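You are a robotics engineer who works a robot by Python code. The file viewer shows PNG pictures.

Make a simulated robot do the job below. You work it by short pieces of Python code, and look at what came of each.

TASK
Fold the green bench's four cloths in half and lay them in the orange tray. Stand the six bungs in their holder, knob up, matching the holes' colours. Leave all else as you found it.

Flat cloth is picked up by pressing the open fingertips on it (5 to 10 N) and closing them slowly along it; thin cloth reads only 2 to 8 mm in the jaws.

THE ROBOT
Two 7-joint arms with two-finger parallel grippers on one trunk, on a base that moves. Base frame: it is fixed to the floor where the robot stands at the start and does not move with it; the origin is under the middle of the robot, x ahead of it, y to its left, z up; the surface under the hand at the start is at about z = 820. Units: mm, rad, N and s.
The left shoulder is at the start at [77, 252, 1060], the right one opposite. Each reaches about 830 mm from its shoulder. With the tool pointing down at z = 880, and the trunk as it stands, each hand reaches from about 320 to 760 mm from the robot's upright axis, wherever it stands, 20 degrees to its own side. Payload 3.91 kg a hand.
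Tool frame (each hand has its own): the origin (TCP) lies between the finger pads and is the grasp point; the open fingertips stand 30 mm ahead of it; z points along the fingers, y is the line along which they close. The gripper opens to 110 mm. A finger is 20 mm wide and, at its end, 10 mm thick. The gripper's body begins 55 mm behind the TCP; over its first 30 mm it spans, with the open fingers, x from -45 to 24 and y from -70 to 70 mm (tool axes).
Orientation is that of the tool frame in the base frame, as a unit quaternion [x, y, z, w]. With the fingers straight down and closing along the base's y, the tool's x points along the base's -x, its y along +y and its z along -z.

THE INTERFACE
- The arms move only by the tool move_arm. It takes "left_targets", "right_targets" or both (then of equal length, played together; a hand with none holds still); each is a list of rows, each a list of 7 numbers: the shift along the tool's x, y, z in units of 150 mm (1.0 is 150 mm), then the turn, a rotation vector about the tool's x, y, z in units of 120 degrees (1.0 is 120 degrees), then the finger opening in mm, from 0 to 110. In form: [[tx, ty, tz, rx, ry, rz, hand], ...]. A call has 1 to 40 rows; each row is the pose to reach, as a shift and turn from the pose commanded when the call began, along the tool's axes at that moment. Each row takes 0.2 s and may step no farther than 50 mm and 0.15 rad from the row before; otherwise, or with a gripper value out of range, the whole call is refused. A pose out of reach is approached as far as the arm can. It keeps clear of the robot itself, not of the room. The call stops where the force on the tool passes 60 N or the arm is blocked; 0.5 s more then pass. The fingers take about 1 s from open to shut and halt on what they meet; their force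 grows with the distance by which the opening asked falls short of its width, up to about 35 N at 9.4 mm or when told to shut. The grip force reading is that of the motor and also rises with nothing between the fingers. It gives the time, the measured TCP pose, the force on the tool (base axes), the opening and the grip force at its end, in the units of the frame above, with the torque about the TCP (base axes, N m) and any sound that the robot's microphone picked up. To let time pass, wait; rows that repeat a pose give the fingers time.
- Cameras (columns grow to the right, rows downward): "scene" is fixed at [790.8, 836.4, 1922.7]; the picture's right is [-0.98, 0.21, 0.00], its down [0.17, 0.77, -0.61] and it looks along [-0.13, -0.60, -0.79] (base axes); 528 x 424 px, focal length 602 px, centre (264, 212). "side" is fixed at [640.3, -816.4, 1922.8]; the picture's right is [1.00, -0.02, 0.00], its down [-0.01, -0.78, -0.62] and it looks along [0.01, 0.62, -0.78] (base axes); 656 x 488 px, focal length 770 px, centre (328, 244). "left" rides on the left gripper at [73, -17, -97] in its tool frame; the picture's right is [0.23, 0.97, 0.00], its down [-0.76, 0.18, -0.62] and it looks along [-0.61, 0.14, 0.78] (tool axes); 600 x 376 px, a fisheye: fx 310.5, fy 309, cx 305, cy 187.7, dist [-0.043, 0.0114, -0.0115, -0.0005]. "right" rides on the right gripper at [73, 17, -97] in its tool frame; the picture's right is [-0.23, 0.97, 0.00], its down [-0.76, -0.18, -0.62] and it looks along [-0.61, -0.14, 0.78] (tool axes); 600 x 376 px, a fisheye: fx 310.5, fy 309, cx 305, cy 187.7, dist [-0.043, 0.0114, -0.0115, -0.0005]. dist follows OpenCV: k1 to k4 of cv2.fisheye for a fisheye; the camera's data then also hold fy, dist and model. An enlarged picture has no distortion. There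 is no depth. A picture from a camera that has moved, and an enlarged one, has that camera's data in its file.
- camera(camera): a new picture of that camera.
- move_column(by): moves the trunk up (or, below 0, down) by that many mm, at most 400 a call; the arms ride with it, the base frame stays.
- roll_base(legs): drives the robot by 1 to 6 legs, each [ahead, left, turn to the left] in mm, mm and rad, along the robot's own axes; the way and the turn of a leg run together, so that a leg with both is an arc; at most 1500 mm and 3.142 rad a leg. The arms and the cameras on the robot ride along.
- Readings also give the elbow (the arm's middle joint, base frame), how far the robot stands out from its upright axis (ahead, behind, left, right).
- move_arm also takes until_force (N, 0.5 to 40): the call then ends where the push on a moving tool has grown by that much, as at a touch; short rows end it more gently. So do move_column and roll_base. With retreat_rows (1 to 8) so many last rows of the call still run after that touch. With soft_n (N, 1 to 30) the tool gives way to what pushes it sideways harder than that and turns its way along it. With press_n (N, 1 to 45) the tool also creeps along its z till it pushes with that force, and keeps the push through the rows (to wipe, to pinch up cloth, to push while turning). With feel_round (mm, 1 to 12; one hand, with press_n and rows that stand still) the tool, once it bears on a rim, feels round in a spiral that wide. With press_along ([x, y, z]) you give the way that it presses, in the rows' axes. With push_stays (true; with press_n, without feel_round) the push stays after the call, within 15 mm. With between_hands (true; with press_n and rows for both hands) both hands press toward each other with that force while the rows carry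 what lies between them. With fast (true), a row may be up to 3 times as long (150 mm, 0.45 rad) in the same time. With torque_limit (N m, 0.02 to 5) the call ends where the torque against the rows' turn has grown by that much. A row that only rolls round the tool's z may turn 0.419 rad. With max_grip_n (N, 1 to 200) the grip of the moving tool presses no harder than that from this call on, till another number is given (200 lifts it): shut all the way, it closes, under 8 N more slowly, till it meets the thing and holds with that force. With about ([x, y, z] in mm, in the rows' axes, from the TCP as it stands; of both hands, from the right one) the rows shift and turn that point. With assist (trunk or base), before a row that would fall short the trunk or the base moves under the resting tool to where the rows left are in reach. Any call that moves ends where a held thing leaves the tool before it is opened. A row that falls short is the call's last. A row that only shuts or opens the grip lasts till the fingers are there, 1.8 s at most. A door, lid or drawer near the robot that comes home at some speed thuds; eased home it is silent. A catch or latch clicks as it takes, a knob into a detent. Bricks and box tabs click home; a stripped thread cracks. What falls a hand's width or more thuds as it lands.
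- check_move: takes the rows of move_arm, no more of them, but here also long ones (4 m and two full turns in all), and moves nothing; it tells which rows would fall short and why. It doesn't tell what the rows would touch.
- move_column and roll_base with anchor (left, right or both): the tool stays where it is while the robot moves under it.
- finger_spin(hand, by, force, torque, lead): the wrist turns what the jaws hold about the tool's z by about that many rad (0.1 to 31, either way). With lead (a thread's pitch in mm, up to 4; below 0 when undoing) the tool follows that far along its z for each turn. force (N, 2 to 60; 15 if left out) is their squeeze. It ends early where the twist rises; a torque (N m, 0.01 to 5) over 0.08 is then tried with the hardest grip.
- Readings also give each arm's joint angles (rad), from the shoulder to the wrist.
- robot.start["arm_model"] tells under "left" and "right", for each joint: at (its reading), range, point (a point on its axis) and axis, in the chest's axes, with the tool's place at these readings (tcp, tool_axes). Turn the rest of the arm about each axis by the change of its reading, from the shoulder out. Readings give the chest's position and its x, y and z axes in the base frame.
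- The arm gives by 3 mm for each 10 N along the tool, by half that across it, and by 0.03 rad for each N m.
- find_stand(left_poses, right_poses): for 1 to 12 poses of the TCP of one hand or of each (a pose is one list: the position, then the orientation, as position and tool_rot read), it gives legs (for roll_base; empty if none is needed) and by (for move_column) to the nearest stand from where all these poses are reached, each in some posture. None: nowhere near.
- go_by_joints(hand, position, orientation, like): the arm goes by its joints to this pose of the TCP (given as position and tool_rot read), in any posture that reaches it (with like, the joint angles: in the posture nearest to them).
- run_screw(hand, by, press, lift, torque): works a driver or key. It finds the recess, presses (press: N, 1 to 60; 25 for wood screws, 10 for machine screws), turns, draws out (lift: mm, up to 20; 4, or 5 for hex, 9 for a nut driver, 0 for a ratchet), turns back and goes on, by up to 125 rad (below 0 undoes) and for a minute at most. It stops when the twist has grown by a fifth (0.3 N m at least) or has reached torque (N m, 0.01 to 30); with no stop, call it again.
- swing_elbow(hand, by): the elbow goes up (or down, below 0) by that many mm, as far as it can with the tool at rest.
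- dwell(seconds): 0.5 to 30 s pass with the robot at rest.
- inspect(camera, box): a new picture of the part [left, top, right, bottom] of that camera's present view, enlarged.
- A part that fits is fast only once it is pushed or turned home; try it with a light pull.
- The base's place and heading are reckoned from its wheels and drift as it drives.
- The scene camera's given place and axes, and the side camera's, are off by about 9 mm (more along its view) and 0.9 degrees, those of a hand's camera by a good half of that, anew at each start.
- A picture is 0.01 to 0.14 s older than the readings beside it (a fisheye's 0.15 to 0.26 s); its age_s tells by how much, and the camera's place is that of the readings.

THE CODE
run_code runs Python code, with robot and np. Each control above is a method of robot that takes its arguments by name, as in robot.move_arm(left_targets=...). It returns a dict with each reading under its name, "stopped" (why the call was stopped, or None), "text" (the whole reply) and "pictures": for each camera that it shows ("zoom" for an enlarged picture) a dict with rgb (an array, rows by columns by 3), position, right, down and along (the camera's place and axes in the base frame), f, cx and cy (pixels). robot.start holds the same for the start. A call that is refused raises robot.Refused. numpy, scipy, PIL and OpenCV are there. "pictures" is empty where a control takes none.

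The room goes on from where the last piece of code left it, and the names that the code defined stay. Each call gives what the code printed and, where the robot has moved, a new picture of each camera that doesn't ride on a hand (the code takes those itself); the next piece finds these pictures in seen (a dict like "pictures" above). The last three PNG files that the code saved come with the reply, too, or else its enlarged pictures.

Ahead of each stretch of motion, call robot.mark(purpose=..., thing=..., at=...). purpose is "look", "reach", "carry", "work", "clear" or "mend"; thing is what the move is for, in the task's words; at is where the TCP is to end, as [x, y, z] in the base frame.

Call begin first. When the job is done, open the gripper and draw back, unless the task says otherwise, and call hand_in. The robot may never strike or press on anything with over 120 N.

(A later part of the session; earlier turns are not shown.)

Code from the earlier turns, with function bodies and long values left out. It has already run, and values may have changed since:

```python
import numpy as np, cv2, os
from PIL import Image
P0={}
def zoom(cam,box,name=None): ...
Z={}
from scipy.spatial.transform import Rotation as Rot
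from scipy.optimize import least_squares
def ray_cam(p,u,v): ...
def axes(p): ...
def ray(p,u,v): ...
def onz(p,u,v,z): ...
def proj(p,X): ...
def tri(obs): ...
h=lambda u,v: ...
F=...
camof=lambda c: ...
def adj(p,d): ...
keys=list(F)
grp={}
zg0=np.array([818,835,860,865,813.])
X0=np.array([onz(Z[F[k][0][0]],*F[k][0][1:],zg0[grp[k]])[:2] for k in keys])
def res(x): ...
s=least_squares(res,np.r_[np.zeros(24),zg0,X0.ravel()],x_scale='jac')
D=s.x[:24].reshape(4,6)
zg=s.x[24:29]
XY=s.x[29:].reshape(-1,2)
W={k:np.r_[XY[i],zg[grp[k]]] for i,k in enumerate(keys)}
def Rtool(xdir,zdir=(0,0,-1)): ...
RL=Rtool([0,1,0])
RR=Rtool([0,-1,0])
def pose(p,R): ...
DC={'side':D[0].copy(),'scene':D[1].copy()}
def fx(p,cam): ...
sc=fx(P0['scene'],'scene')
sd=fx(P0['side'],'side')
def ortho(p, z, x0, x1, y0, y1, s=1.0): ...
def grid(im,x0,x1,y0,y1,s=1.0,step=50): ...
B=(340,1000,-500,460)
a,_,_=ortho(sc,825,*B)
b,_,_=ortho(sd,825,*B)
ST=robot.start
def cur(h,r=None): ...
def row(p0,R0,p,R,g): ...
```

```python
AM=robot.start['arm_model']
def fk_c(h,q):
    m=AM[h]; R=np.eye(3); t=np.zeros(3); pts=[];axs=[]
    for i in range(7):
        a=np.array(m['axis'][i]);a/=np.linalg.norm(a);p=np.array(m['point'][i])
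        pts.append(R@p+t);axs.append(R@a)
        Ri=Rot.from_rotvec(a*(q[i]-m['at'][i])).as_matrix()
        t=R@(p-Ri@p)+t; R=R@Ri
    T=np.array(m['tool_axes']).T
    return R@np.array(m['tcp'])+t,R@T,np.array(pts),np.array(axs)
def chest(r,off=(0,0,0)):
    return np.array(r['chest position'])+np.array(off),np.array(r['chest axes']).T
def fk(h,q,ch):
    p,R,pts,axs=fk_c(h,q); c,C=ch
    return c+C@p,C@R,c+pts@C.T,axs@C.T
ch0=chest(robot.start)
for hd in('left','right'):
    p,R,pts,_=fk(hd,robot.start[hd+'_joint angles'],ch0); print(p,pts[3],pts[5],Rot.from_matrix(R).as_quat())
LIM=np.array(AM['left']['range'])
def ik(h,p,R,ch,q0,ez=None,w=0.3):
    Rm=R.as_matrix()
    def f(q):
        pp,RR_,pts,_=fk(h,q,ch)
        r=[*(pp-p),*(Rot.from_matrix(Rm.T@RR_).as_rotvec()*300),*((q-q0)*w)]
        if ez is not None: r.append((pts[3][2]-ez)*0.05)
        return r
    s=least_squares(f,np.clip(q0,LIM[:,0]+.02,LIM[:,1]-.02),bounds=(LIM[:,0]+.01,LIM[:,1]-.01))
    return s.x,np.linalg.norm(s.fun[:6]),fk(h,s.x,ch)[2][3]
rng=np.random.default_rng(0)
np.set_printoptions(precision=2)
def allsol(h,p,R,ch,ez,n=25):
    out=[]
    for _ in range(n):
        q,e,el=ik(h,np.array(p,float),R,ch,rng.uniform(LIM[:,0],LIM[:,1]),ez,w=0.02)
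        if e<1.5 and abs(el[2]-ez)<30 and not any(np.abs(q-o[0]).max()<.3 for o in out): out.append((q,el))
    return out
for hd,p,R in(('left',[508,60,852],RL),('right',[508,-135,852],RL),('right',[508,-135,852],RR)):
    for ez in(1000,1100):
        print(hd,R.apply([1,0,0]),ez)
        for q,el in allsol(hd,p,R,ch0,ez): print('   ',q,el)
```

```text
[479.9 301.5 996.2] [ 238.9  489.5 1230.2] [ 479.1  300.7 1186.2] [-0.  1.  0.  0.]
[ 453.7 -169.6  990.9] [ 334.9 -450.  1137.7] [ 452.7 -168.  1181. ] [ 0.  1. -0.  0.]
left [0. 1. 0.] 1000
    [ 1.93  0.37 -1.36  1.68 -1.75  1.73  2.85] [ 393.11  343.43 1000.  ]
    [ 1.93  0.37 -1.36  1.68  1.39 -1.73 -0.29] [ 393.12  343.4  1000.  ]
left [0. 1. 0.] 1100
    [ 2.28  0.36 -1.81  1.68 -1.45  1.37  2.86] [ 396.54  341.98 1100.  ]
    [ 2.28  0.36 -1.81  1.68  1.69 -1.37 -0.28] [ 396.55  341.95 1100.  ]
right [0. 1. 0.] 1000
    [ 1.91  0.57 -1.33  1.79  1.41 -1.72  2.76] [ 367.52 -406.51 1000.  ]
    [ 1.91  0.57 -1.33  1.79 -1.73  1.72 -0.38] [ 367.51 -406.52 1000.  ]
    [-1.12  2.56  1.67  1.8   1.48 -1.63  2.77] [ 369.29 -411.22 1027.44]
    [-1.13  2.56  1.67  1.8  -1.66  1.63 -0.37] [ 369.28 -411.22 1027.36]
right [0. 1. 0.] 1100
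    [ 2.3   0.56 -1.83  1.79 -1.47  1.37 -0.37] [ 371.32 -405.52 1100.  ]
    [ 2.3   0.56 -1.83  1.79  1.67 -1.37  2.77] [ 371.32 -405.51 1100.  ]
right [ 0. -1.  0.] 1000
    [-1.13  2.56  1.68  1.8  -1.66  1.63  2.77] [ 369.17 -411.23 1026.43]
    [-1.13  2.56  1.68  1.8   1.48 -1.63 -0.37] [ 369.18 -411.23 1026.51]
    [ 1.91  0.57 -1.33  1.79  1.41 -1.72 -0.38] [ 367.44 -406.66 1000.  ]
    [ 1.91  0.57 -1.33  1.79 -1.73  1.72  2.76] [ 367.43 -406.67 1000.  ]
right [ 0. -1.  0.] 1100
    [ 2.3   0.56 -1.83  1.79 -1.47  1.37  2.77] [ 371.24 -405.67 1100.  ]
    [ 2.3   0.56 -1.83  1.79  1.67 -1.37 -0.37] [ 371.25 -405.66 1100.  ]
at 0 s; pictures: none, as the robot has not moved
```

```python
zoom('scene',[270,350,450,424],'a.png')
zoom('side',[60,380,200,488],'b.png')
p=zoom('right',[0,0,200,160],'c.png')
q0=np.array(ST['left_joint angles'])
for ez in (1100,1160):
  q1,e,el=ik('left',np.array([508,160,960.]),RL,ch0,np.array([2.28,0.36,-1.81,1.68,1.69,-1.37,-0.28]),ez,w=0.02); print(q1,e,el)
  for t in np.linspace(0,1,9):
    p,R,pts,_=fk('left',q0+(q1-q0)*t,ch0); print(round(t,2),p,R[:,2],pts[3])
```

```text
[ 2.27  0.64 -1.47  1.78  1.71 -1.72 -0.41] 9.780371369371452e-07 [ 359.66  426.03 1100.  ]
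0.0 [479.9  301.53 996.16] [ 0.  0. -1.] [ 238.92  489.52 1230.19]
0.12 [ 460.48  405.9  1013.59] [ 0.07 -0.02 -1.  ] [ 165.2   535.68 1212.71]
0.25 [432.62 467.62 995.34] [ 0.1  -0.13 -0.99] [ 114.42  567.75 1162.42]
0.38 [422.1  478.57 954.56] [ 0.11 -0.27 -0.96] [  99.91  583.43 1095.59]
0.5 [436.36 442.3  916.06] [ 0.08 -0.4  -0.91] [ 124.83  581.7  1033.2 ]
0.62 [464.52 372.54 898.92] [ 0.   -0.47 -0.88] [181.21 562.92 994.87]
0.75 [489.65 289.18 906.53] [-0.08 -0.43 -0.9 ] [252.36 528.79 993.3 ]
0.88 [502.79 212.94 929.86] [-0.09 -0.27 -0.96] [ 317.95  482.04 1030.95]
1.0 [508. 160. 960.] [-0. -0. -1.] [ 359.66  426.03 1100.  ]
[ 2.52  0.62 -1.8   1.78  1.87 -1.51 -0.46] 6.737672790003633e-07 [ 346.36  422.79 1160.  ]
0.0 [479.9  301.53 996.16] [ 0.  0. -1.] [ 238.92  489.52 1230.19]
0.12 [ 459.94  407.85 1013.09] [ 0.08 -0.05 -1.  ] [ 160.44  536.5  1213.85]
0.25 [433.36 466.06 991.71] [ 0.13 -0.18 -0.98] [ 108.33  568.81 1161.19]
0.38 [428.02 467.34 949.02] [ 0.15 -0.35 -0.93] [  97.63  583.91 1092.4 ]
0.5 [447.76 417.89 913.79] [ 0.11 -0.5  -0.86] [ 130.05  580.87 1032.82]
0.62 [475.89 336.89 903.45] [ 0.01 -0.56 -0.83] [ 193.32  560.48 1004.52]
0.75 [494.39 250.84 914.81] [-0.08 -0.5  -0.86] [ 265.65  525.04 1019.29]
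0.88 [500.89 185.8  934.74] [-0.1  -0.31 -0.95] [ 322.99  477.9  1075.57]
1.0 [508. 160. 960.] [-0. -0. -1.] [ 346.36  422.79 1160.  ]
at 0 s; pictures: a.png, b.png, c.png
```

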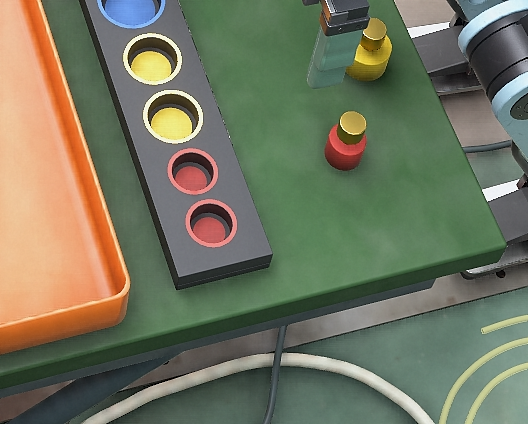

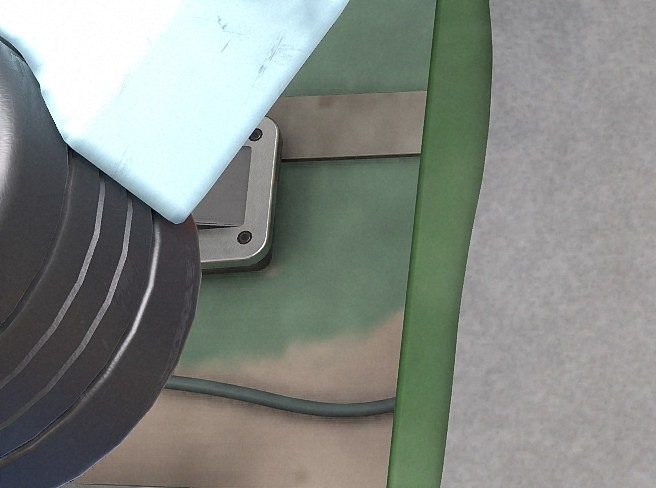

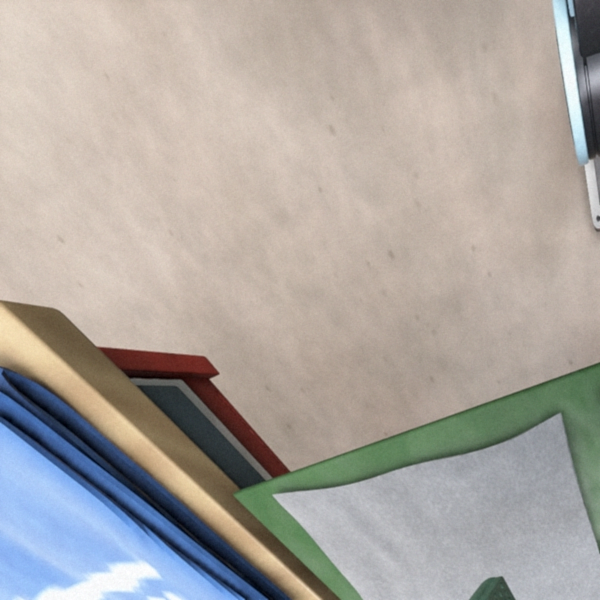

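```python
print('wood corner',onz(adj(p if isinstance(p,dict) else zoom('right',[0,0,200,160]),D[3]),55,308,825))
def pathmin(q0,q1):
    lo=[];dev=[];P=[]
    for t in np.linspace(0,1,21):
        p,R,pts,_=fk('left',q0+(q1-q0)*t,ch0); P.append(p)
        lo.append(min((p+R@np.array([a,b,c]))[2] for a,b,c in[(10,65,30),(-10,65,30),(10,-65,30),(-10,-65,30),(105,-17,-90)]))
    P=np.array(P);d=P[-1]-P[0];d/=np.linalg.norm(d);v=P-P[0];dev=np.linalg.norm(v-np.outer(v@d,d),axis=1)
    return min(lo),P[:,2].min(),dev.max()
for pos in ([508,100,1000],[508,160,1030],[508,200,1030],[508,100,1050],[490,200,1060]):
  for ez in (1050,1120,1180):
    q1,e,el=ik('left',np.array(pos,float),RL,ch0,np.array([2.28,0.36,-1.81,1.68,1.69,-1.37,-0.28]),ez,w=0.02)
    print(pos,ez,q1,round(e,1),np.round(pathmin(q0,q1)))
qL=np.array([2.28,0.36,-1.81,1.68,1.69,-1.37,-0.28]);qR=np.array([2.3,0.56,-1.83,1.79,-1.47,1.37,-0.37])
def test(off,pts,ez=1080):
    ch=chest(robot.start,(off[0],off[1],0))
    for (x,y,z) in pts:
        a=ik('left',np.array([x,y+100,z]),RL,ch,qL,ez,w=0.05);b=ik('right',np.array([x,y-100,z]),RL,ch,qR,ez,w=0.05)
        print(off,(x,y,z),a[0],round(a[1]),b[0],round(b[1]))
test((240,130),[(793,-30,852),(793,-30,1020),(650,275,1020),(800,275,860)])
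test((240,-200),[(800,-317,852),(800,-317,1020),(516,-327,852)])
test((100,-200),[(516,-327,852),(516,-327,1020)])
```

```text
wood corner [ 266.78 -478.13  825.  ]
[508, 100, 1000] 1050 [ 2.11  0.4  -1.13  1.67  1.58 -2.   -0.31] 0.0 [842. 899.  96.]
[508, 100, 1000] 1120 [ 2.32  0.46 -1.42  1.67  1.76 -1.78 -0.33] 0.0 [850. 910.  85.]
[508, 100, 1000] 1180 [ 2.55  0.46 -1.73  1.67  1.94 -1.57 -0.39] 0.0 [855. 919.  77.]
[508, 160, 1030] 1050 [ 2.2   0.56 -1.17  1.7   1.69 -2.   -0.4 ] 0.1 [875. 931.  58.]
[508, 160, 1030] 1120 [ 2.32  0.59 -1.34  1.7   1.77 -1.88 -0.42] 0.0 [877. 934.  58.]
[508, 160, 1030] 1180 [ 2.58  0.61 -1.68  1.7   1.94 -1.67 -0.48] 0.0 [878. 938.  56.]
[508, 200, 1030] 1050 [ 2.2   0.66 -1.17  1.72  1.7  -2.   -0.47] 0.1 [886. 939.  72.]
[508, 200, 1030] 1120 [ 2.33  0.69 -1.36  1.72  1.78 -1.88 -0.49] 0.0 [886. 941.  71.]
[508, 200, 1030] 1180 [ 2.61  0.7  -1.73  1.72  1.95 -1.67 -0.56] 0.0 [883. 941.  69.]
[508, 100, 1050] 1050 [ 2.26  0.39 -1.19  1.59  1.7  -2.   -0.32] 0.2 [868. 928.  64.]
[508, 100, 1050] 1120 [ 2.3   0.41 -1.24  1.59  1.74 -1.96 -0.33] 0.0 [870. 930.  64.]
[508, 100, 1050] 1180 [ 2.53  0.44 -1.57  1.59  1.93 -1.73 -0.39] 0.0 [875. 938.  62.]
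[490, 200, 1060] 1050 [ 2.31  0.68 -1.21  1.75  1.8  -2.   -0.43] 0.2 [905. 960. 117.]
[490, 200, 1060] 1120 [ 2.32  0.68 -1.23  1.75  1.81 -1.98 -0.43] 0.0 [905. 960. 117.]
[490, 200, 1060] 1180 [ 2.6   0.72 -1.62  1.75  1.97 -1.76 -0.51] 0.0 [904. 962. 113.]
(240, 130) (793, -30, 852) [ 2.21 -0.04 -1.75  1.16  1.72 -1.43 -0.4 ] 0 [ 2.24  0.8  -1.77  1.66 -1.51  1.44 -0.72] 0
(240, 130) (793, -30, 1020) [ 2.18 -0.14 -1.09  1.02  1.35 -2.   -0.46] 0 [ 2.18  0.72 -1.17  1.55 -1.55  2.   -0.72] 0
(240, 130) (650, 275, 1020) [ 2.17  0.93 -1.1   2.12  1.86 -1.98 -0.31] 0 [ 2.16  0.03 -1.14  1.69 -1.49  2.    0.11] 0
(240, 130) (800, 275, 860) [ 2.23  0.76 -1.74  1.63  1.64 -1.47 -0.7 ] 0 [ 2.21  0.   -1.72  1.17 -1.44  1.46 -0.42] 0
(240, -200) (800, -317, 852) [ 2.21  0.08 -1.75  1.26  1.7  -1.43 -0.41] 0 [ 2.23  0.69 -1.76  1.62 -1.5   1.44 -0.65] 0
(240, -200) (800, -317, 1020) [ 2.18 -0.01 -1.12  1.13  1.41 -2.   -0.46] 0 [ 2.18  0.61 -1.17  1.51 -1.56  2.   -0.66] 0
(240, -200) (516, -327, 852) [ 2.21  0.08 -1.68  2.21  1.57 -1.45  0.55] 0 [ 2.31  1.01 -1.85  2.5  -1.54  1.44 -0.1 ] 49
(100, -200) (516, -327, 852) [ 2.21  0.17 -1.7   1.83  1.61 -1.44  0.08] 0 [ 2.26  0.96 -1.77  2.22 -1.58  1.45 -0.32] 0
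(100, -200) (516, -327, 1020) [ 2.16  0.09 -1.14  1.72  1.67 -2.    0.09] 0 [ 2.17  0.86 -1.1   2.1  -1.29  1.98 -0.27] 0
at 0 s; pictures: 034_zoom.png
```

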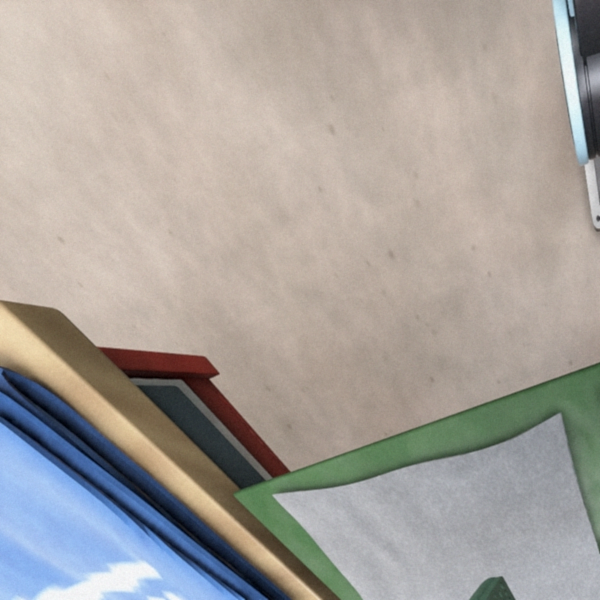

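```python
from scipy.spatial.transform import Slerp
from scipy.interpolate import PchipInterpolator
np.set_printoptions(precision=1)
ST=dict(robot.start)
def upd(r,show=True):
    global ST
    ST={**ST,**{k:v for k,v in r.items() if k!='pictures'}}
    if show: print(r['text'])
    return r
def bez(P,n=400,rad=40):
    # polyline with rounded corners, densely sampled; returns points and the waypoint parameter of each
    P=[np.array(p,float) for p in P]; out=[P[0]]; par=[0.]
    def seg(a,b,ta,tb):
        for t in np.linspace(0,1,40)[1:]: out.append(a+(b-a)*t); par.append(ta+(tb-ta)*t)
    last=P[0]; tl=0.
    for i in range(1,len(P)-1):
        l0=np.linalg.norm(P[i]-P[i-1]); l1=np.linalg.norm(P[i+1]-P[i])
        f0=min(.5,rad/max(l0,1e-6)); f1=min(.5,rad/max(l1,1e-6))
        a=P[i]+(P[i-1]-P[i])*f0; b=P[i]+(P[i+1]-P[i])*f1
        seg(last,a,tl,i-f0)
        for t in np.linspace(0,1,30)[1:]:
            out.append((1-t)**2*a+2*t*(1-t)*P[i]+t*t*b); par.append((1-t)**2*(i-f0)+2*t*(1-t)*i+t*t*(i+f1))
        last=b; tl=i+f1
    seg(last,P[-1],tl,len(P)-1.)
    return np.array(out),np.array(par)
GR={'left':110.,'right':110.}
def plan(ways,v=36,w=0.12,rad=40,ease=2.0,nmin=2,start=None):
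    # ways: hand -> list of (pos,Rot,grip); same count for both hands
    hs=list(ways); K=len(ways[hs[0]]); T=np.linspace(0,K,K*200+1); S={}; cost=np.zeros(len(T)-1)
    for hd in hs:
        p0,R0=(start or {}).get(hd) or cur(hd)
        pts,par=bez([p0]+[x[0] for x in ways[hd]],rad=rad); par=par+np.arange(len(par))*1e-12
        P=np.c_[[np.interp(T,par,pts[:,k]) for k in range(3)]].T
        sl=Slerp(np.arange(K+1),Rot.concatenate([R0]+[x[1] for x in ways[hd]])); Rs=sl(T)
        G=np.interp(T,np.arange(K+1),[GR[hd]]+[x[2] for x in ways[hd]])
        S[hd]=(p0,R0,P,sl,G)
        cost=np.maximum(cost,np.maximum(np.linalg.norm(np.diff(P,axis=0),axis=1)/v,(Rs[:-1].inv()*Rs[1:]).magnitude()/w))
    c=np.r_[0,np.cumsum(cost+1e-9)]; n=max(nmin,int(np.ceil(c[-1]+ease)))
    k=np.arange(n)+.5; sp=np.minimum(1,np.minimum(k,n-k)/ease) if ease>0 else np.ones(n)
    u=np.cumsum(sp)/sp.sum()*c[-1]; t=np.clip(np.interp(u,c,T),0,K); t[-1]=K
    out={}
    for hd in hs:
        p0,R0,P,sl,G=S[hd]
        out[hd+'_targets']=[row(p0,R0,[np.interp(a,T,P[:,j]) for j in range(3)],sl(a),np.interp(a,T,G)) for a in t]
    return out
def run(rows,show=True,**kw):
    r=robot.move_arm(**rows,**kw)
    for hd in('left','right'):
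        if hd+'_targets' in rows: GR[hd]=rows[hd+'_targets'][-1][6]
    return upd(r,show)
def go(ways,check=True,show=True,mv={},**kw):
    rows=plan(ways,**kw)
    if check:
        o=robot.check_move(**rows)
        if any('short' in k for k in o): print('CHECK:',o['text']); raise RuntimeError('would fall short')
    return run(rows,show,**mv)
def yaw(R,deg): return Rot.from_euler('z',deg,degrees=True)*R
R1=yaw(RL,1.5)
q1,e,el=ik('left',np.array([490,200,1060.]),R1,ch0,qL,1180,w=0.02)
robot.mark(purpose='reach',thing='red cloth',at=[505,60,866])
r=upd(robot.go_by_joints(hand='left',position=[490,200,1060],orientation=[float(a) for a in R1.as_quat()],like=[float(a) for a in q1]))
```

```text
clock: 6.7
left_position: [490.0, 199.7, 1059.9]
left_tool_rot: [0.698, 0.716, 0.001, -0.002]
left_contact_force: [-0.5, -0.1, 0.0]
left_torque: [0.02, -0.07, 0.0]
left_gripper_width: 110.0
left_grasp_force: 0.0
left_joint angles: [2.651, 0.71, -1.684, 1.745, 1.995, -1.728, -0.501]
left_elbow: [315.1, 446.0, 1191.1]
right_position: [454.0, -169.7, 991.3]
right_tool_rot: [0.002, 1.0, -0.005, 0.003]
right_contact_force: [-0.1, -0.1, 0.1]
right_torque: [0.01, -0.02, 0.0]
right_gripper_width: 110.0
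right_grasp_force: 0.1
right_joint angles: [2.433, 0.724, -1.552, 1.974, -1.288, 1.686, -1.871]
right_elbow: [334.0, -449.9, 1139.1]
trunk travel left (down, up): [-322.0, 192.0]
robot x, y, heading: [-1.2, -0.3, -0.0]
stands out: [560.0, 310.0, 520.0, 510.0]
chest position: [60.4, 0.0, 1070.5]
chest axes: [[0.8443, 0.0, -0.5359], [0.0, 1.0, 0.0], [0.5359, 0.0, 0.8443]]
at 7 s; pictures: scene, side
```

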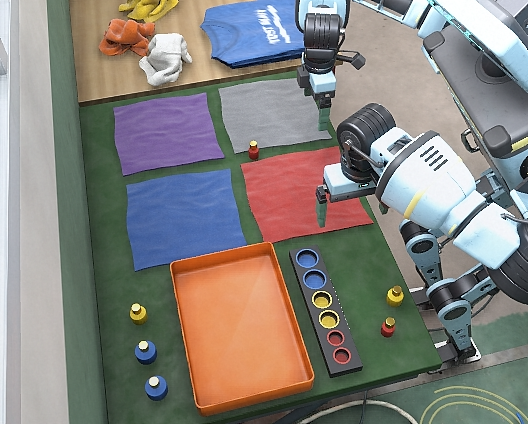

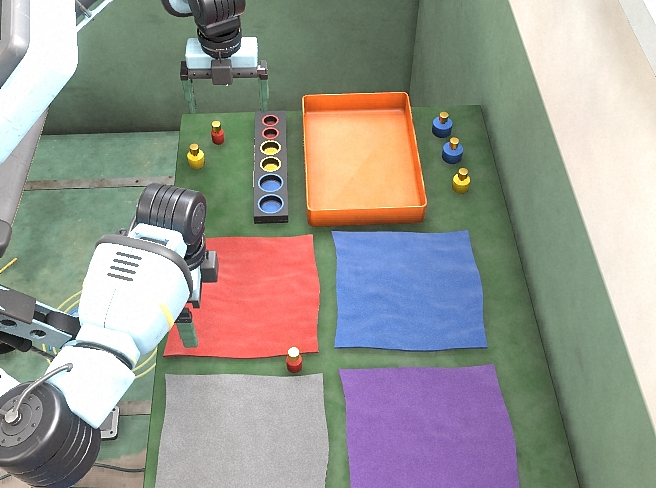

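```python
L1=robot.camera(camera='left')['pictures']['left']
def big(p,name,s=2,marks=None):
    im=cv2.resize(p['rgb'],None,fx=s,fy=s,interpolation=cv2.INTER_CUBIC)
    if marks is not None:
        for u,v in proj(p,np.array(marks,float)):
            cv2.drawMarker(im,(int(round((u+.5)*s-.5)),int(round((v+.5)*s-.5))),(0,255,255),cv2.MARKER_CROSS,9,1)
    Image.fromarray(im).save(name)
big(L1,'a.png',2,[W[k] for k in W])
def tips(hd,g=None):
    p,R=cur(hd); g=ST[hd+'_gripper_width'] if g is None else g
    return [p+R.apply([a,s*(g/2+b),30]) for s in(1,-1) for a in(10,-10) for b in(0,10)]
zs=fx(zoom('side',[160,40,290,140]),'side'); big(zs,'b.png',1.5,tips('left'))
zc=fx(zoom('scene',[230,130,390,260]),'scene'); big(zc,'c.png',2,tips('left')+tips('right'))
```

```text
at 7 s; pictures: a.png, b.png, c.png
```

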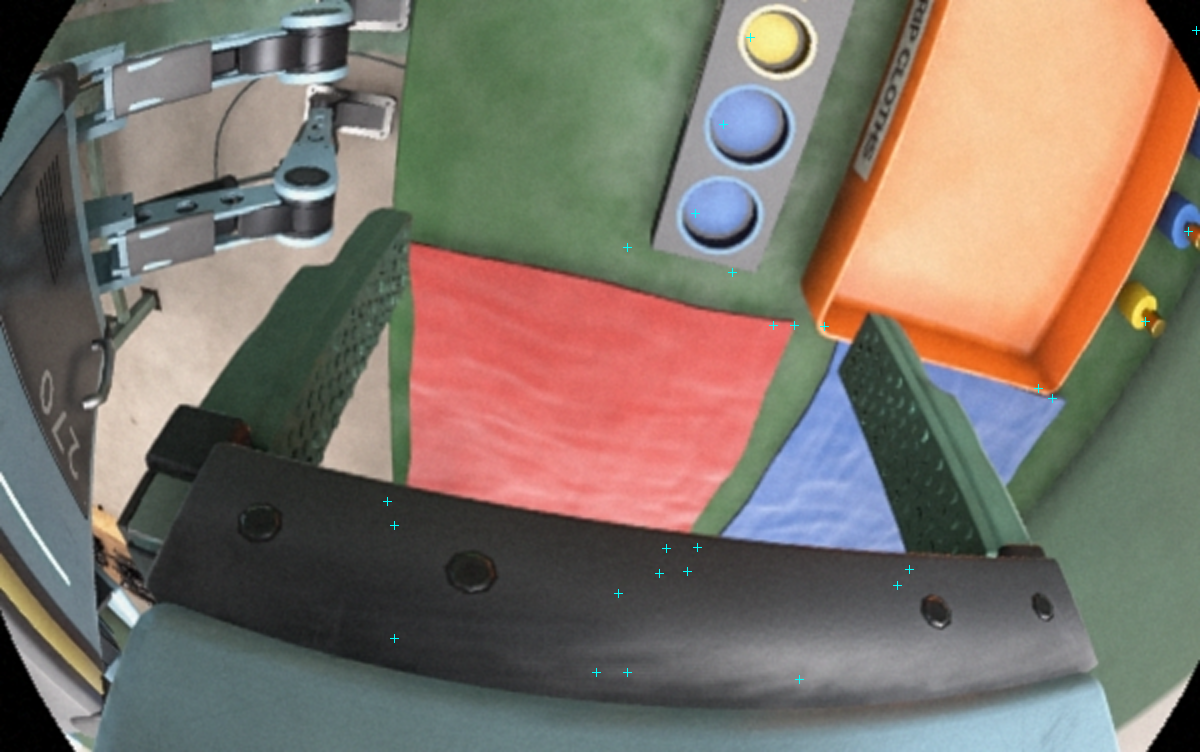

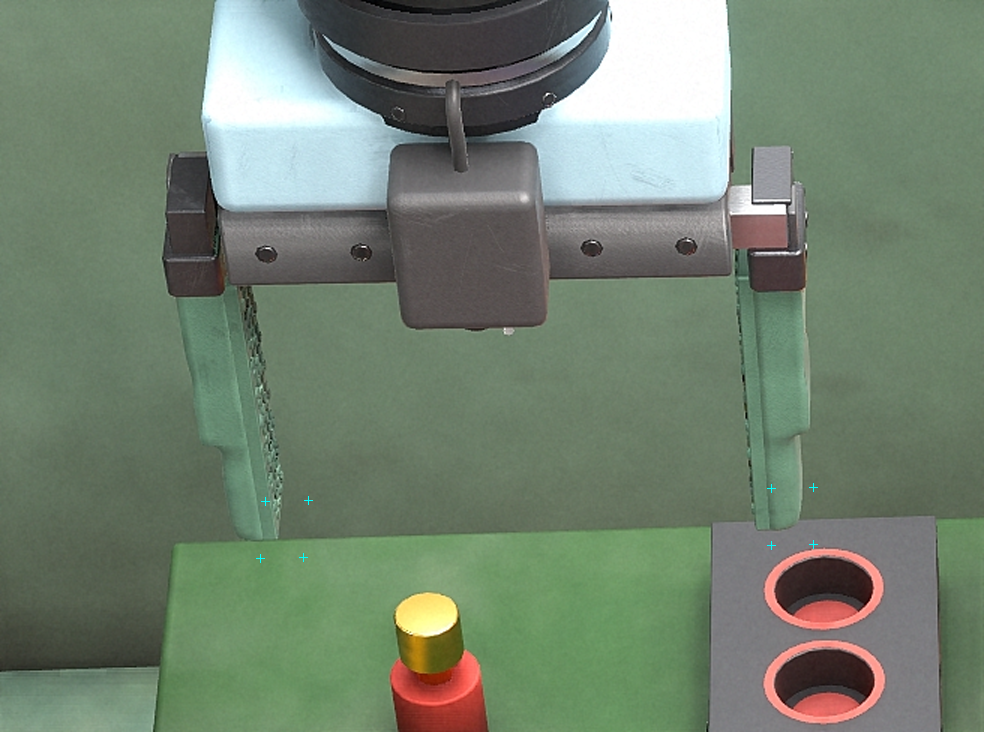

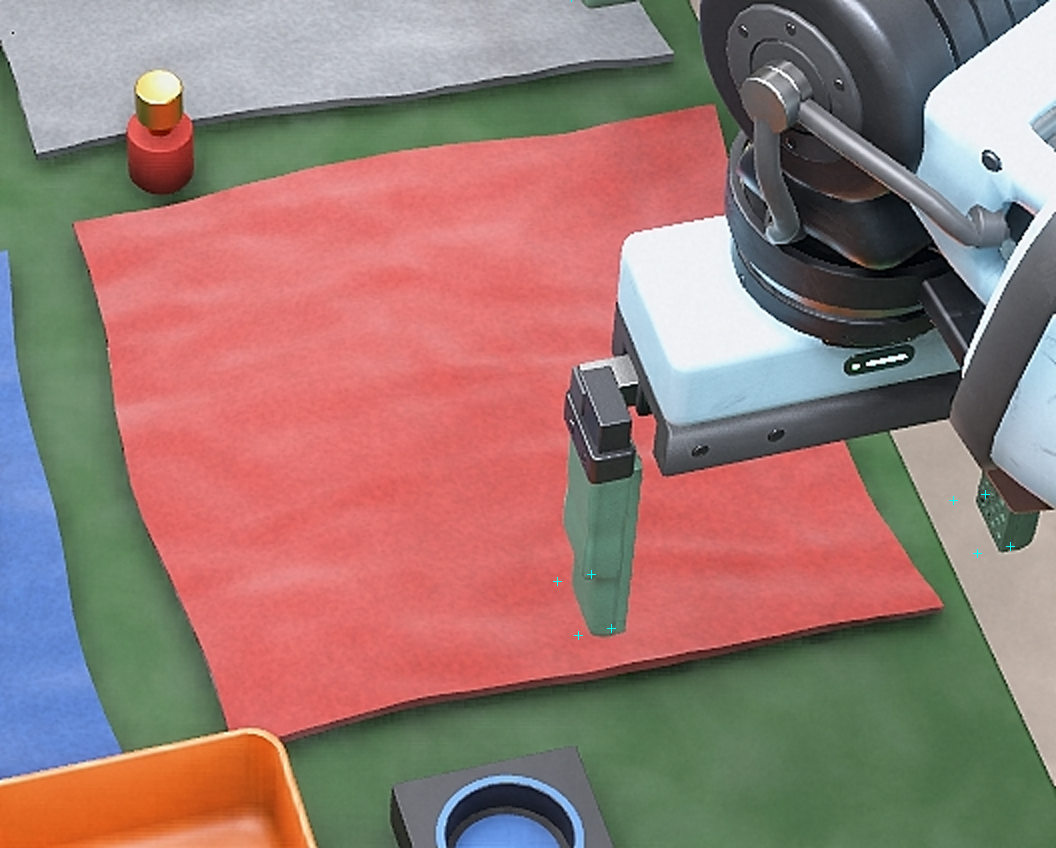

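```python
print('redNW',onz(zc,*h(941,606),826.5))
def cmask(im,col):
    hsv=cv2.cvtColor(im,cv2.COLOR_RGB2HSV).astype(int);H,S,V=hsv[...,0],hsv[...,1],hsv[...,2]
    return {'red':((H<8)|(H>170))&(S>70)&(V>110),'blue':(H>100)&(H<118)&(S>80)&(V>100),'purple':(H>122)&(H<150)&(S>45)&(V>90),'grey':(S<35)&(V>125)}[col]
def edges(p,col,cx,cy,z=826.5):
    im,X,Y=ortho(p,z,cx-142,cx+142,cy-140,cy+140,2); m=cmask(im,col)
    m=cv2.morphologyEx(m.astype(np.uint8),cv2.MORPH_OPEN,np.ones((5,5)))>0
    out=[]
    for dy in(115,100,85,50,0,-50,-85,-100,-115):
        j=np.argmin(abs(Y[0]-(cy+dy))); xs=X[m[:,j],j]
        if len(xs): out.append((cy+dy,xs.min(),xs.max(),(xs.min()+xs.max())/2,xs.max()-xs.min()))
    print(col); print(np.array(out).T)
    o2=[]
    for dx in(-100,0,100):
        i=np.argmin(abs(X[:,0]-(cx+dx))); ys=Y[i,m[i]]; o2.append((ys.min(),ys.max(),(ys.min()+ys.max())/2))
    print('  y-range',np.array(o2).tolist())
edges(zc,'red',508,-38); edges(fx(Z['cC'],'scene'),'red',508,-38)
edges(fx(Z['sD'],'side'),'blue',792,-29)
edges(fx(Z['cD'],'scene'),'purple',801,-318)
edges(fx(Z['cC'],'scene'),'grey',515,-327)
```

```text
redNW [374.6  84.4 826.5]
red
[[  77.    62.    47.    12.   -38.   -88.  -123.  -138.  -153. ]
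 [ 375.5  379.   381.5  385.   476.5  443.   390.5  385.   383.5]
 [ 629.   629.5  630.5  635.   640.   636.   634.5  635.   636. ]
 [ 502.2  504.2  506.   510.   558.2  539.5  512.5  510.   509.8]
 [ 253.5  250.5  249.   250.   163.5  193.   244.   250.   252.5]]
  y-range [[-166.5, 83.0, -41.75], [-169.5, 84.5, -42.5], [-161.5, 87.5, -37.0]]
red
[[  77.    62.    47.    12.   -38.   -88.  -123.  -138.  -153. ]
 [ 417.5  410.   395.5  385.   384.5  387.   387.   385.5  383.5]
 [ 629.5  629.5  630.5  635.   640.   636.5  634.5  635.   635.5]
 [ 523.5  519.8  513.   510.   512.2  511.8  510.8  510.2  509.5]
 [ 212.   219.5  235.   250.   255.5  249.5  247.5  249.5  252. ]]
  y-range [[-166.5, 57.5, -54.5], [-170.0, 85.0, -42.5], [-162.0, 87.5, -37.25]]
blue
[[  86.    71.    56.    21.   -29.   -79.  -114.  -129.  -144. ]
 [ 664.   667.   669.5  671.   668.5  670.   667.   665.   663. ]
 [ 917.   917.5  917.5  920.   924.5  919.5  915.5  916.   916. ]
 [ 790.5  792.2  793.5  795.5  796.5  794.8  791.2  790.5  789.5]
 [ 253.   250.5  248.   249.   256.   249.5  248.5  251.   253. ]]
  y-range [[-153.5, 95.0, -29.25], [-163.0, 93.0, -35.0], [-158.0, 92.0, -33.0]]
purple
[[-203.  -218.  -233.  -268.  -318.  -368.  -403.  -418.  -433. ]
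 [ 671.   673.5  676.5  679.5  679.5  682.   681.5  679.   678. ]
 [ 923.   924.   924.5  929.   933.5  929.5  928.   928.5  929.5]
 [ 797.   798.8  800.5  804.2  806.5  805.8  804.8  803.8  803.8]
 [ 252.   250.5  248.   249.5  254.   247.5  246.5  249.5  251.5]]
  y-range [[-441.5, -195.0, -318.25], [-448.0, -193.0, -320.5], [-439.0, -189.0, -314.0]]
grey
[[-212.  -227.  -242.  -277.  -327.  -377.  -412.  -427.  -442. ]
 [ 392.   373.5  373.5  403.   394.5  416.5  373.5  373.5  373.5]
 [ 643.   643.   643.5  646.5  650.5  645.   642.   641.5  642. ]
 [ 517.5  508.2  508.5  524.8  522.5  530.8  507.8  507.5  507.8]
 [ 251.   269.5  270.   243.5  256.   228.5  268.5  268.   268.5]]
  y-range [[-402.0, -201.0, -301.5], [-458.0, -201.5, -329.75], [-453.0, -203.0, -328.0]]
at 7 s; pictures: none, as the robot has not moved
```

```python
robot.mark(purpose='reach',thing='red cloth',at=[507,61,880])
r=go({'left':[([505,75,950],R1,70),([507,61,880],R1,50)],'right':[([505,-145,945],yaw(RL,12),70),([509,-139,880],R1,50)]},rad=60)
def look(cam,box,name,s=2,marks=None):
    z=fx(zoom(cam,box),cam); big(z,name,s,marks); return z
zs=look('side',[150,220,350,370],'a.png',1.6,tips('left')+tips('right'))
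zc=look('scene',[230,130,390,260],'b.png',2,tips('left')+tips('right'))
L2=robot.camera(camera='left')['pictures']['left']; R2=robot.camera(camera='right')['pictures']['right']
Image.fromarray(cv2.resize(np.vstack([L2['rgb'],R2['rgb']]),None,fx=1.6,fy=1.6,interpolation=cv2.INTER_CUBIC)).save('c.png')
```

```text
clock: 10.5
left_position: [506.6, 60.1, 880.5]
left_tool_rot: [0.697, 0.717, -0.001, 0.002]
left_contact_force: [-0.4, -0.4, 0.3]
left_torque: [0.05, -0.07, -0.01]
left_gripper_width: 49.8
left_grasp_force: 0.0
left_joint angles: [2.356, 0.363, -1.819, 1.691, 1.758, -1.379, -0.258]
left_elbow: [392.9, 343.1, 1121.9]
right_position: [509.1, -138.2, 880.4]
right_tool_rot: [0.7, 0.715, 0.0, -0.001]
right_contact_force: [-0.3, -0.4, 0.0]
right_torque: [0.06, -0.04, 0.01]
right_gripper_width: 49.2
right_grasp_force: 0.1
right_joint angles: [2.313, 0.583, -1.766, 1.794, -1.445, 1.442, -0.405]
right_elbow: [368.0, -410.9, 1105.1]
left joints allow a turn about the tool's z of: [2.618, -3.665]
right joints allow a turn about the tool's z of: [3.665, -2.443]
trunk travel left (down, up): [-322.0, 192.0]
robot x, y, heading: [-1.2, -0.3, -0.0]
stands out: [560.0, 310.0, 410.0, 480.0]
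chest position: [60.3, 0.1, 1070.3]
chest axes: [[0.8442, -0.0001, -0.536], [0.0, 1.0, -0.0001], [0.536, 0.0, 0.8442]]
at 11 s; pictures: scene, side, a.png, b.png, c.png
```

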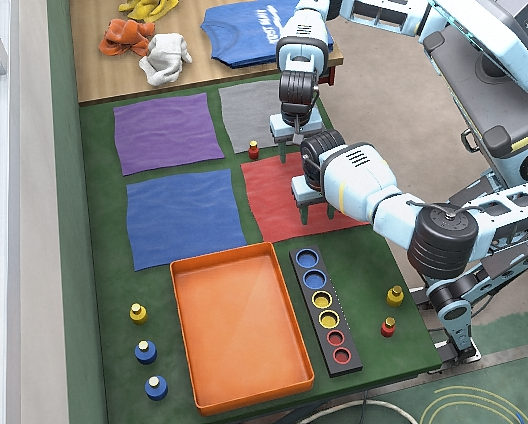

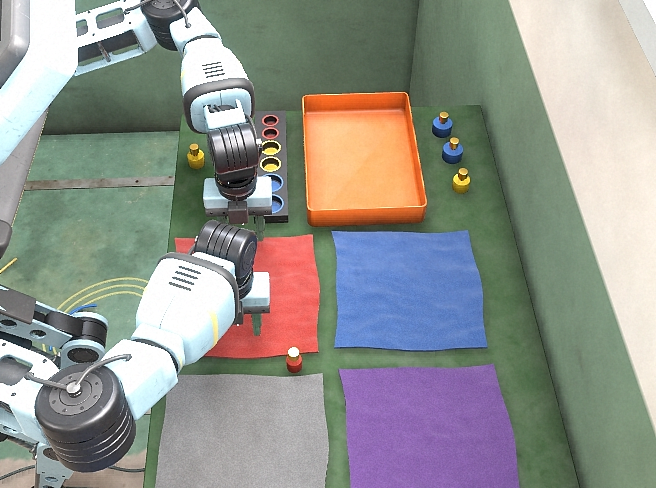

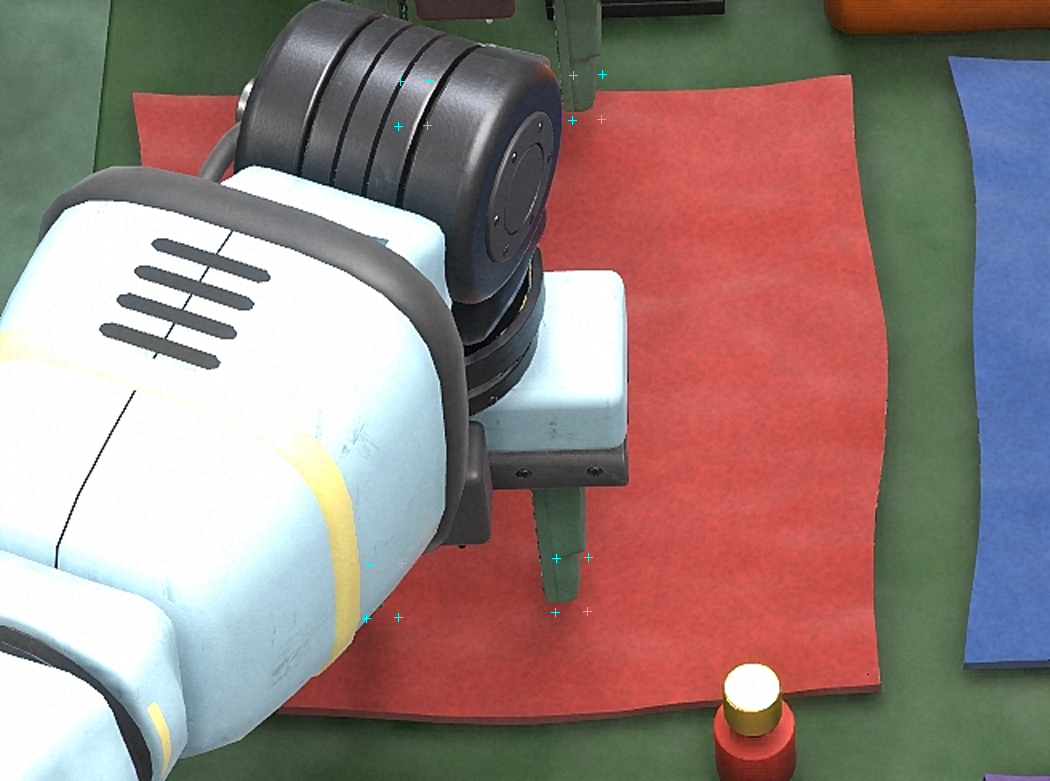

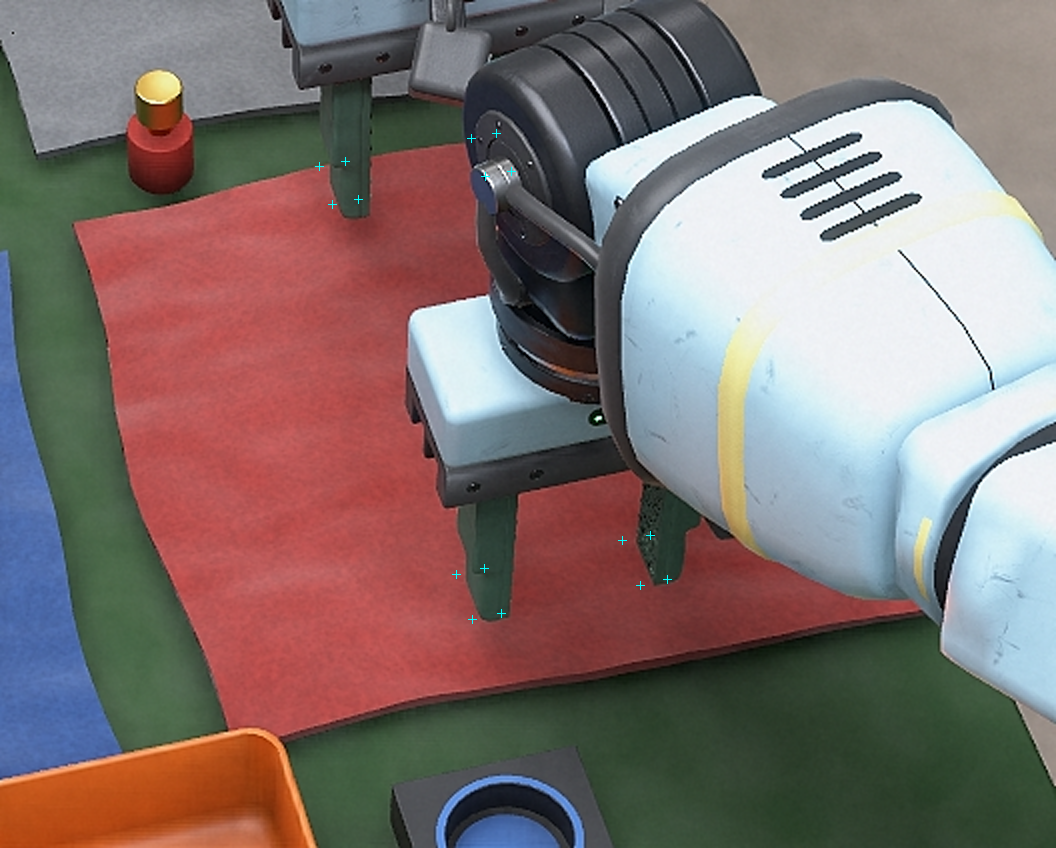

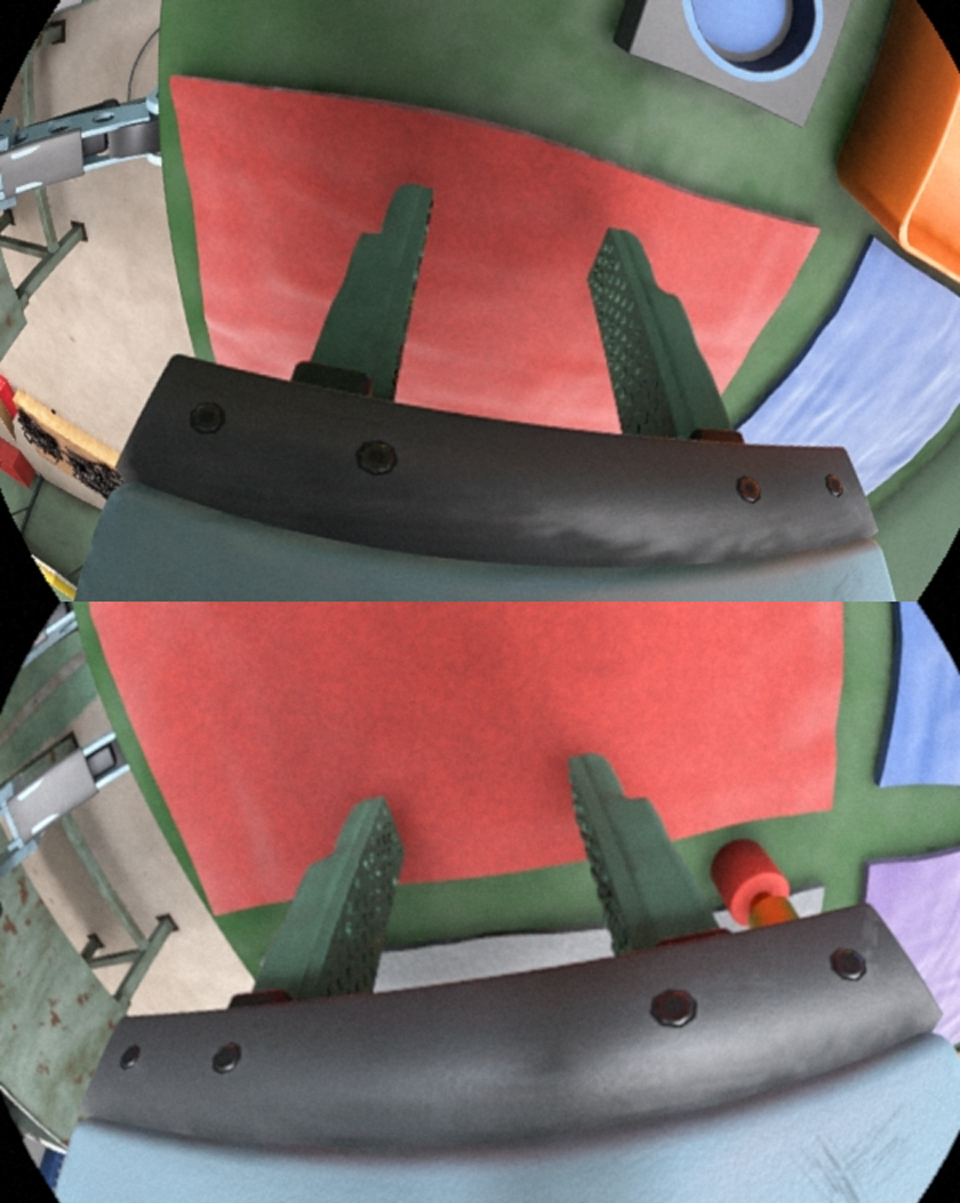

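```python
robot.mark(purpose='reach',thing='red cloth',at=[507,60,856])
go({'left':[([507,60,862],R1,50)],'right':[([512,-145,862],R1,50)]},v=14,ease=1,show=False)
print(ST['left_position'],ST['right_position'],ST['left_contact_force'],ST['right_contact_force'])
robot.mark(purpose='work',thing='red cloth',at=[507,60,853])
def pinch(g0=50,n0=7,n1=10,f=7):
    gs=[g0]*n0+list(np.linspace(g0,0,n1+1)[1:])+[0]
    rows=[[0,0,0,0,0,0,float(g)] for g in gs]
    return run({'left_targets':rows,'right_targets':rows},press_n=f)
pinch()
def hands(name,s=1.6):
    a=robot.camera(camera='left')['pictures']['left']; b=robot.camera(camera='right')['pictures']['right']
    Image.fromarray(cv2.resize(np.vstack([a['rgb'],b['rgb']]),None,fx=s,fy=s,interpolation=cv2.INTER_CUBIC)).save(name); return a,b
zs=look('side',[150,220,350,370],'a.png',1.4)
zc=look('scene',[230,130,390,260],'b.png',1.6)
hands('c.png');
```

```text
[507.6, 61.2, 862.0] [512.3, -145.9, 861.4] [-0.2, -0.5, 0.5] [0.3, -0.6, 0.1]
clock: 17.3
left_position: [508.3, 60.0, 852.2]
left_tool_rot: [0.7, 0.714, -0.001, 0.001]
left_contact_force: [1.9, -0.2, 5.7]
left_mean force: [-0.31, 0.13, 5.95]
left_torque: [0.09, -0.08, 0.0]
left_gripper_width: 4.5
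left_grasp_force: 35.3
left_joint angles: [2.3, 0.358, -1.833, 1.679, 1.707, -1.351, -0.262]
left_elbow: [396.2, 341.0, 1104.1]
right_position: [512.0, -145.0, 856.2]
right_tool_rot: [0.696, 0.718, 0.002, 0.0]
right_contact_force: [0.7, 0.7, 8.3]
right_mean force: [0.33, -0.88, 6.32]
right_torque: [0.04, 0.05, -0.03]
right_gripper_width: 4.2
right_grasp_force: 34.8
right_joint angles: [2.267, 0.597, -1.782, 1.789, -1.494, 1.41, -0.426]
right_elbow: [368.0, -414.8, 1091.1]
left joints allow a turn about the tool's z of: [2.618, -3.316]
right joints allow a turn about the tool's z of: [3.665, -2.443]
trunk travel left (down, up): [-322.0, 192.0]
robot x, y, heading: [-1.2, -0.3, -0.0]
stands out: [570.0, 310.0, 410.0, 480.0]
chest position: [59.8, 0.2, 1070.4]
chest axes: [[0.8445, -0.0001, -0.5356], [0.0, 1.0, -0.0002], [0.5356, 0.0001, 0.8445]]
at 17 s; pictures: scene, side, a.png, b.png, c.png
```

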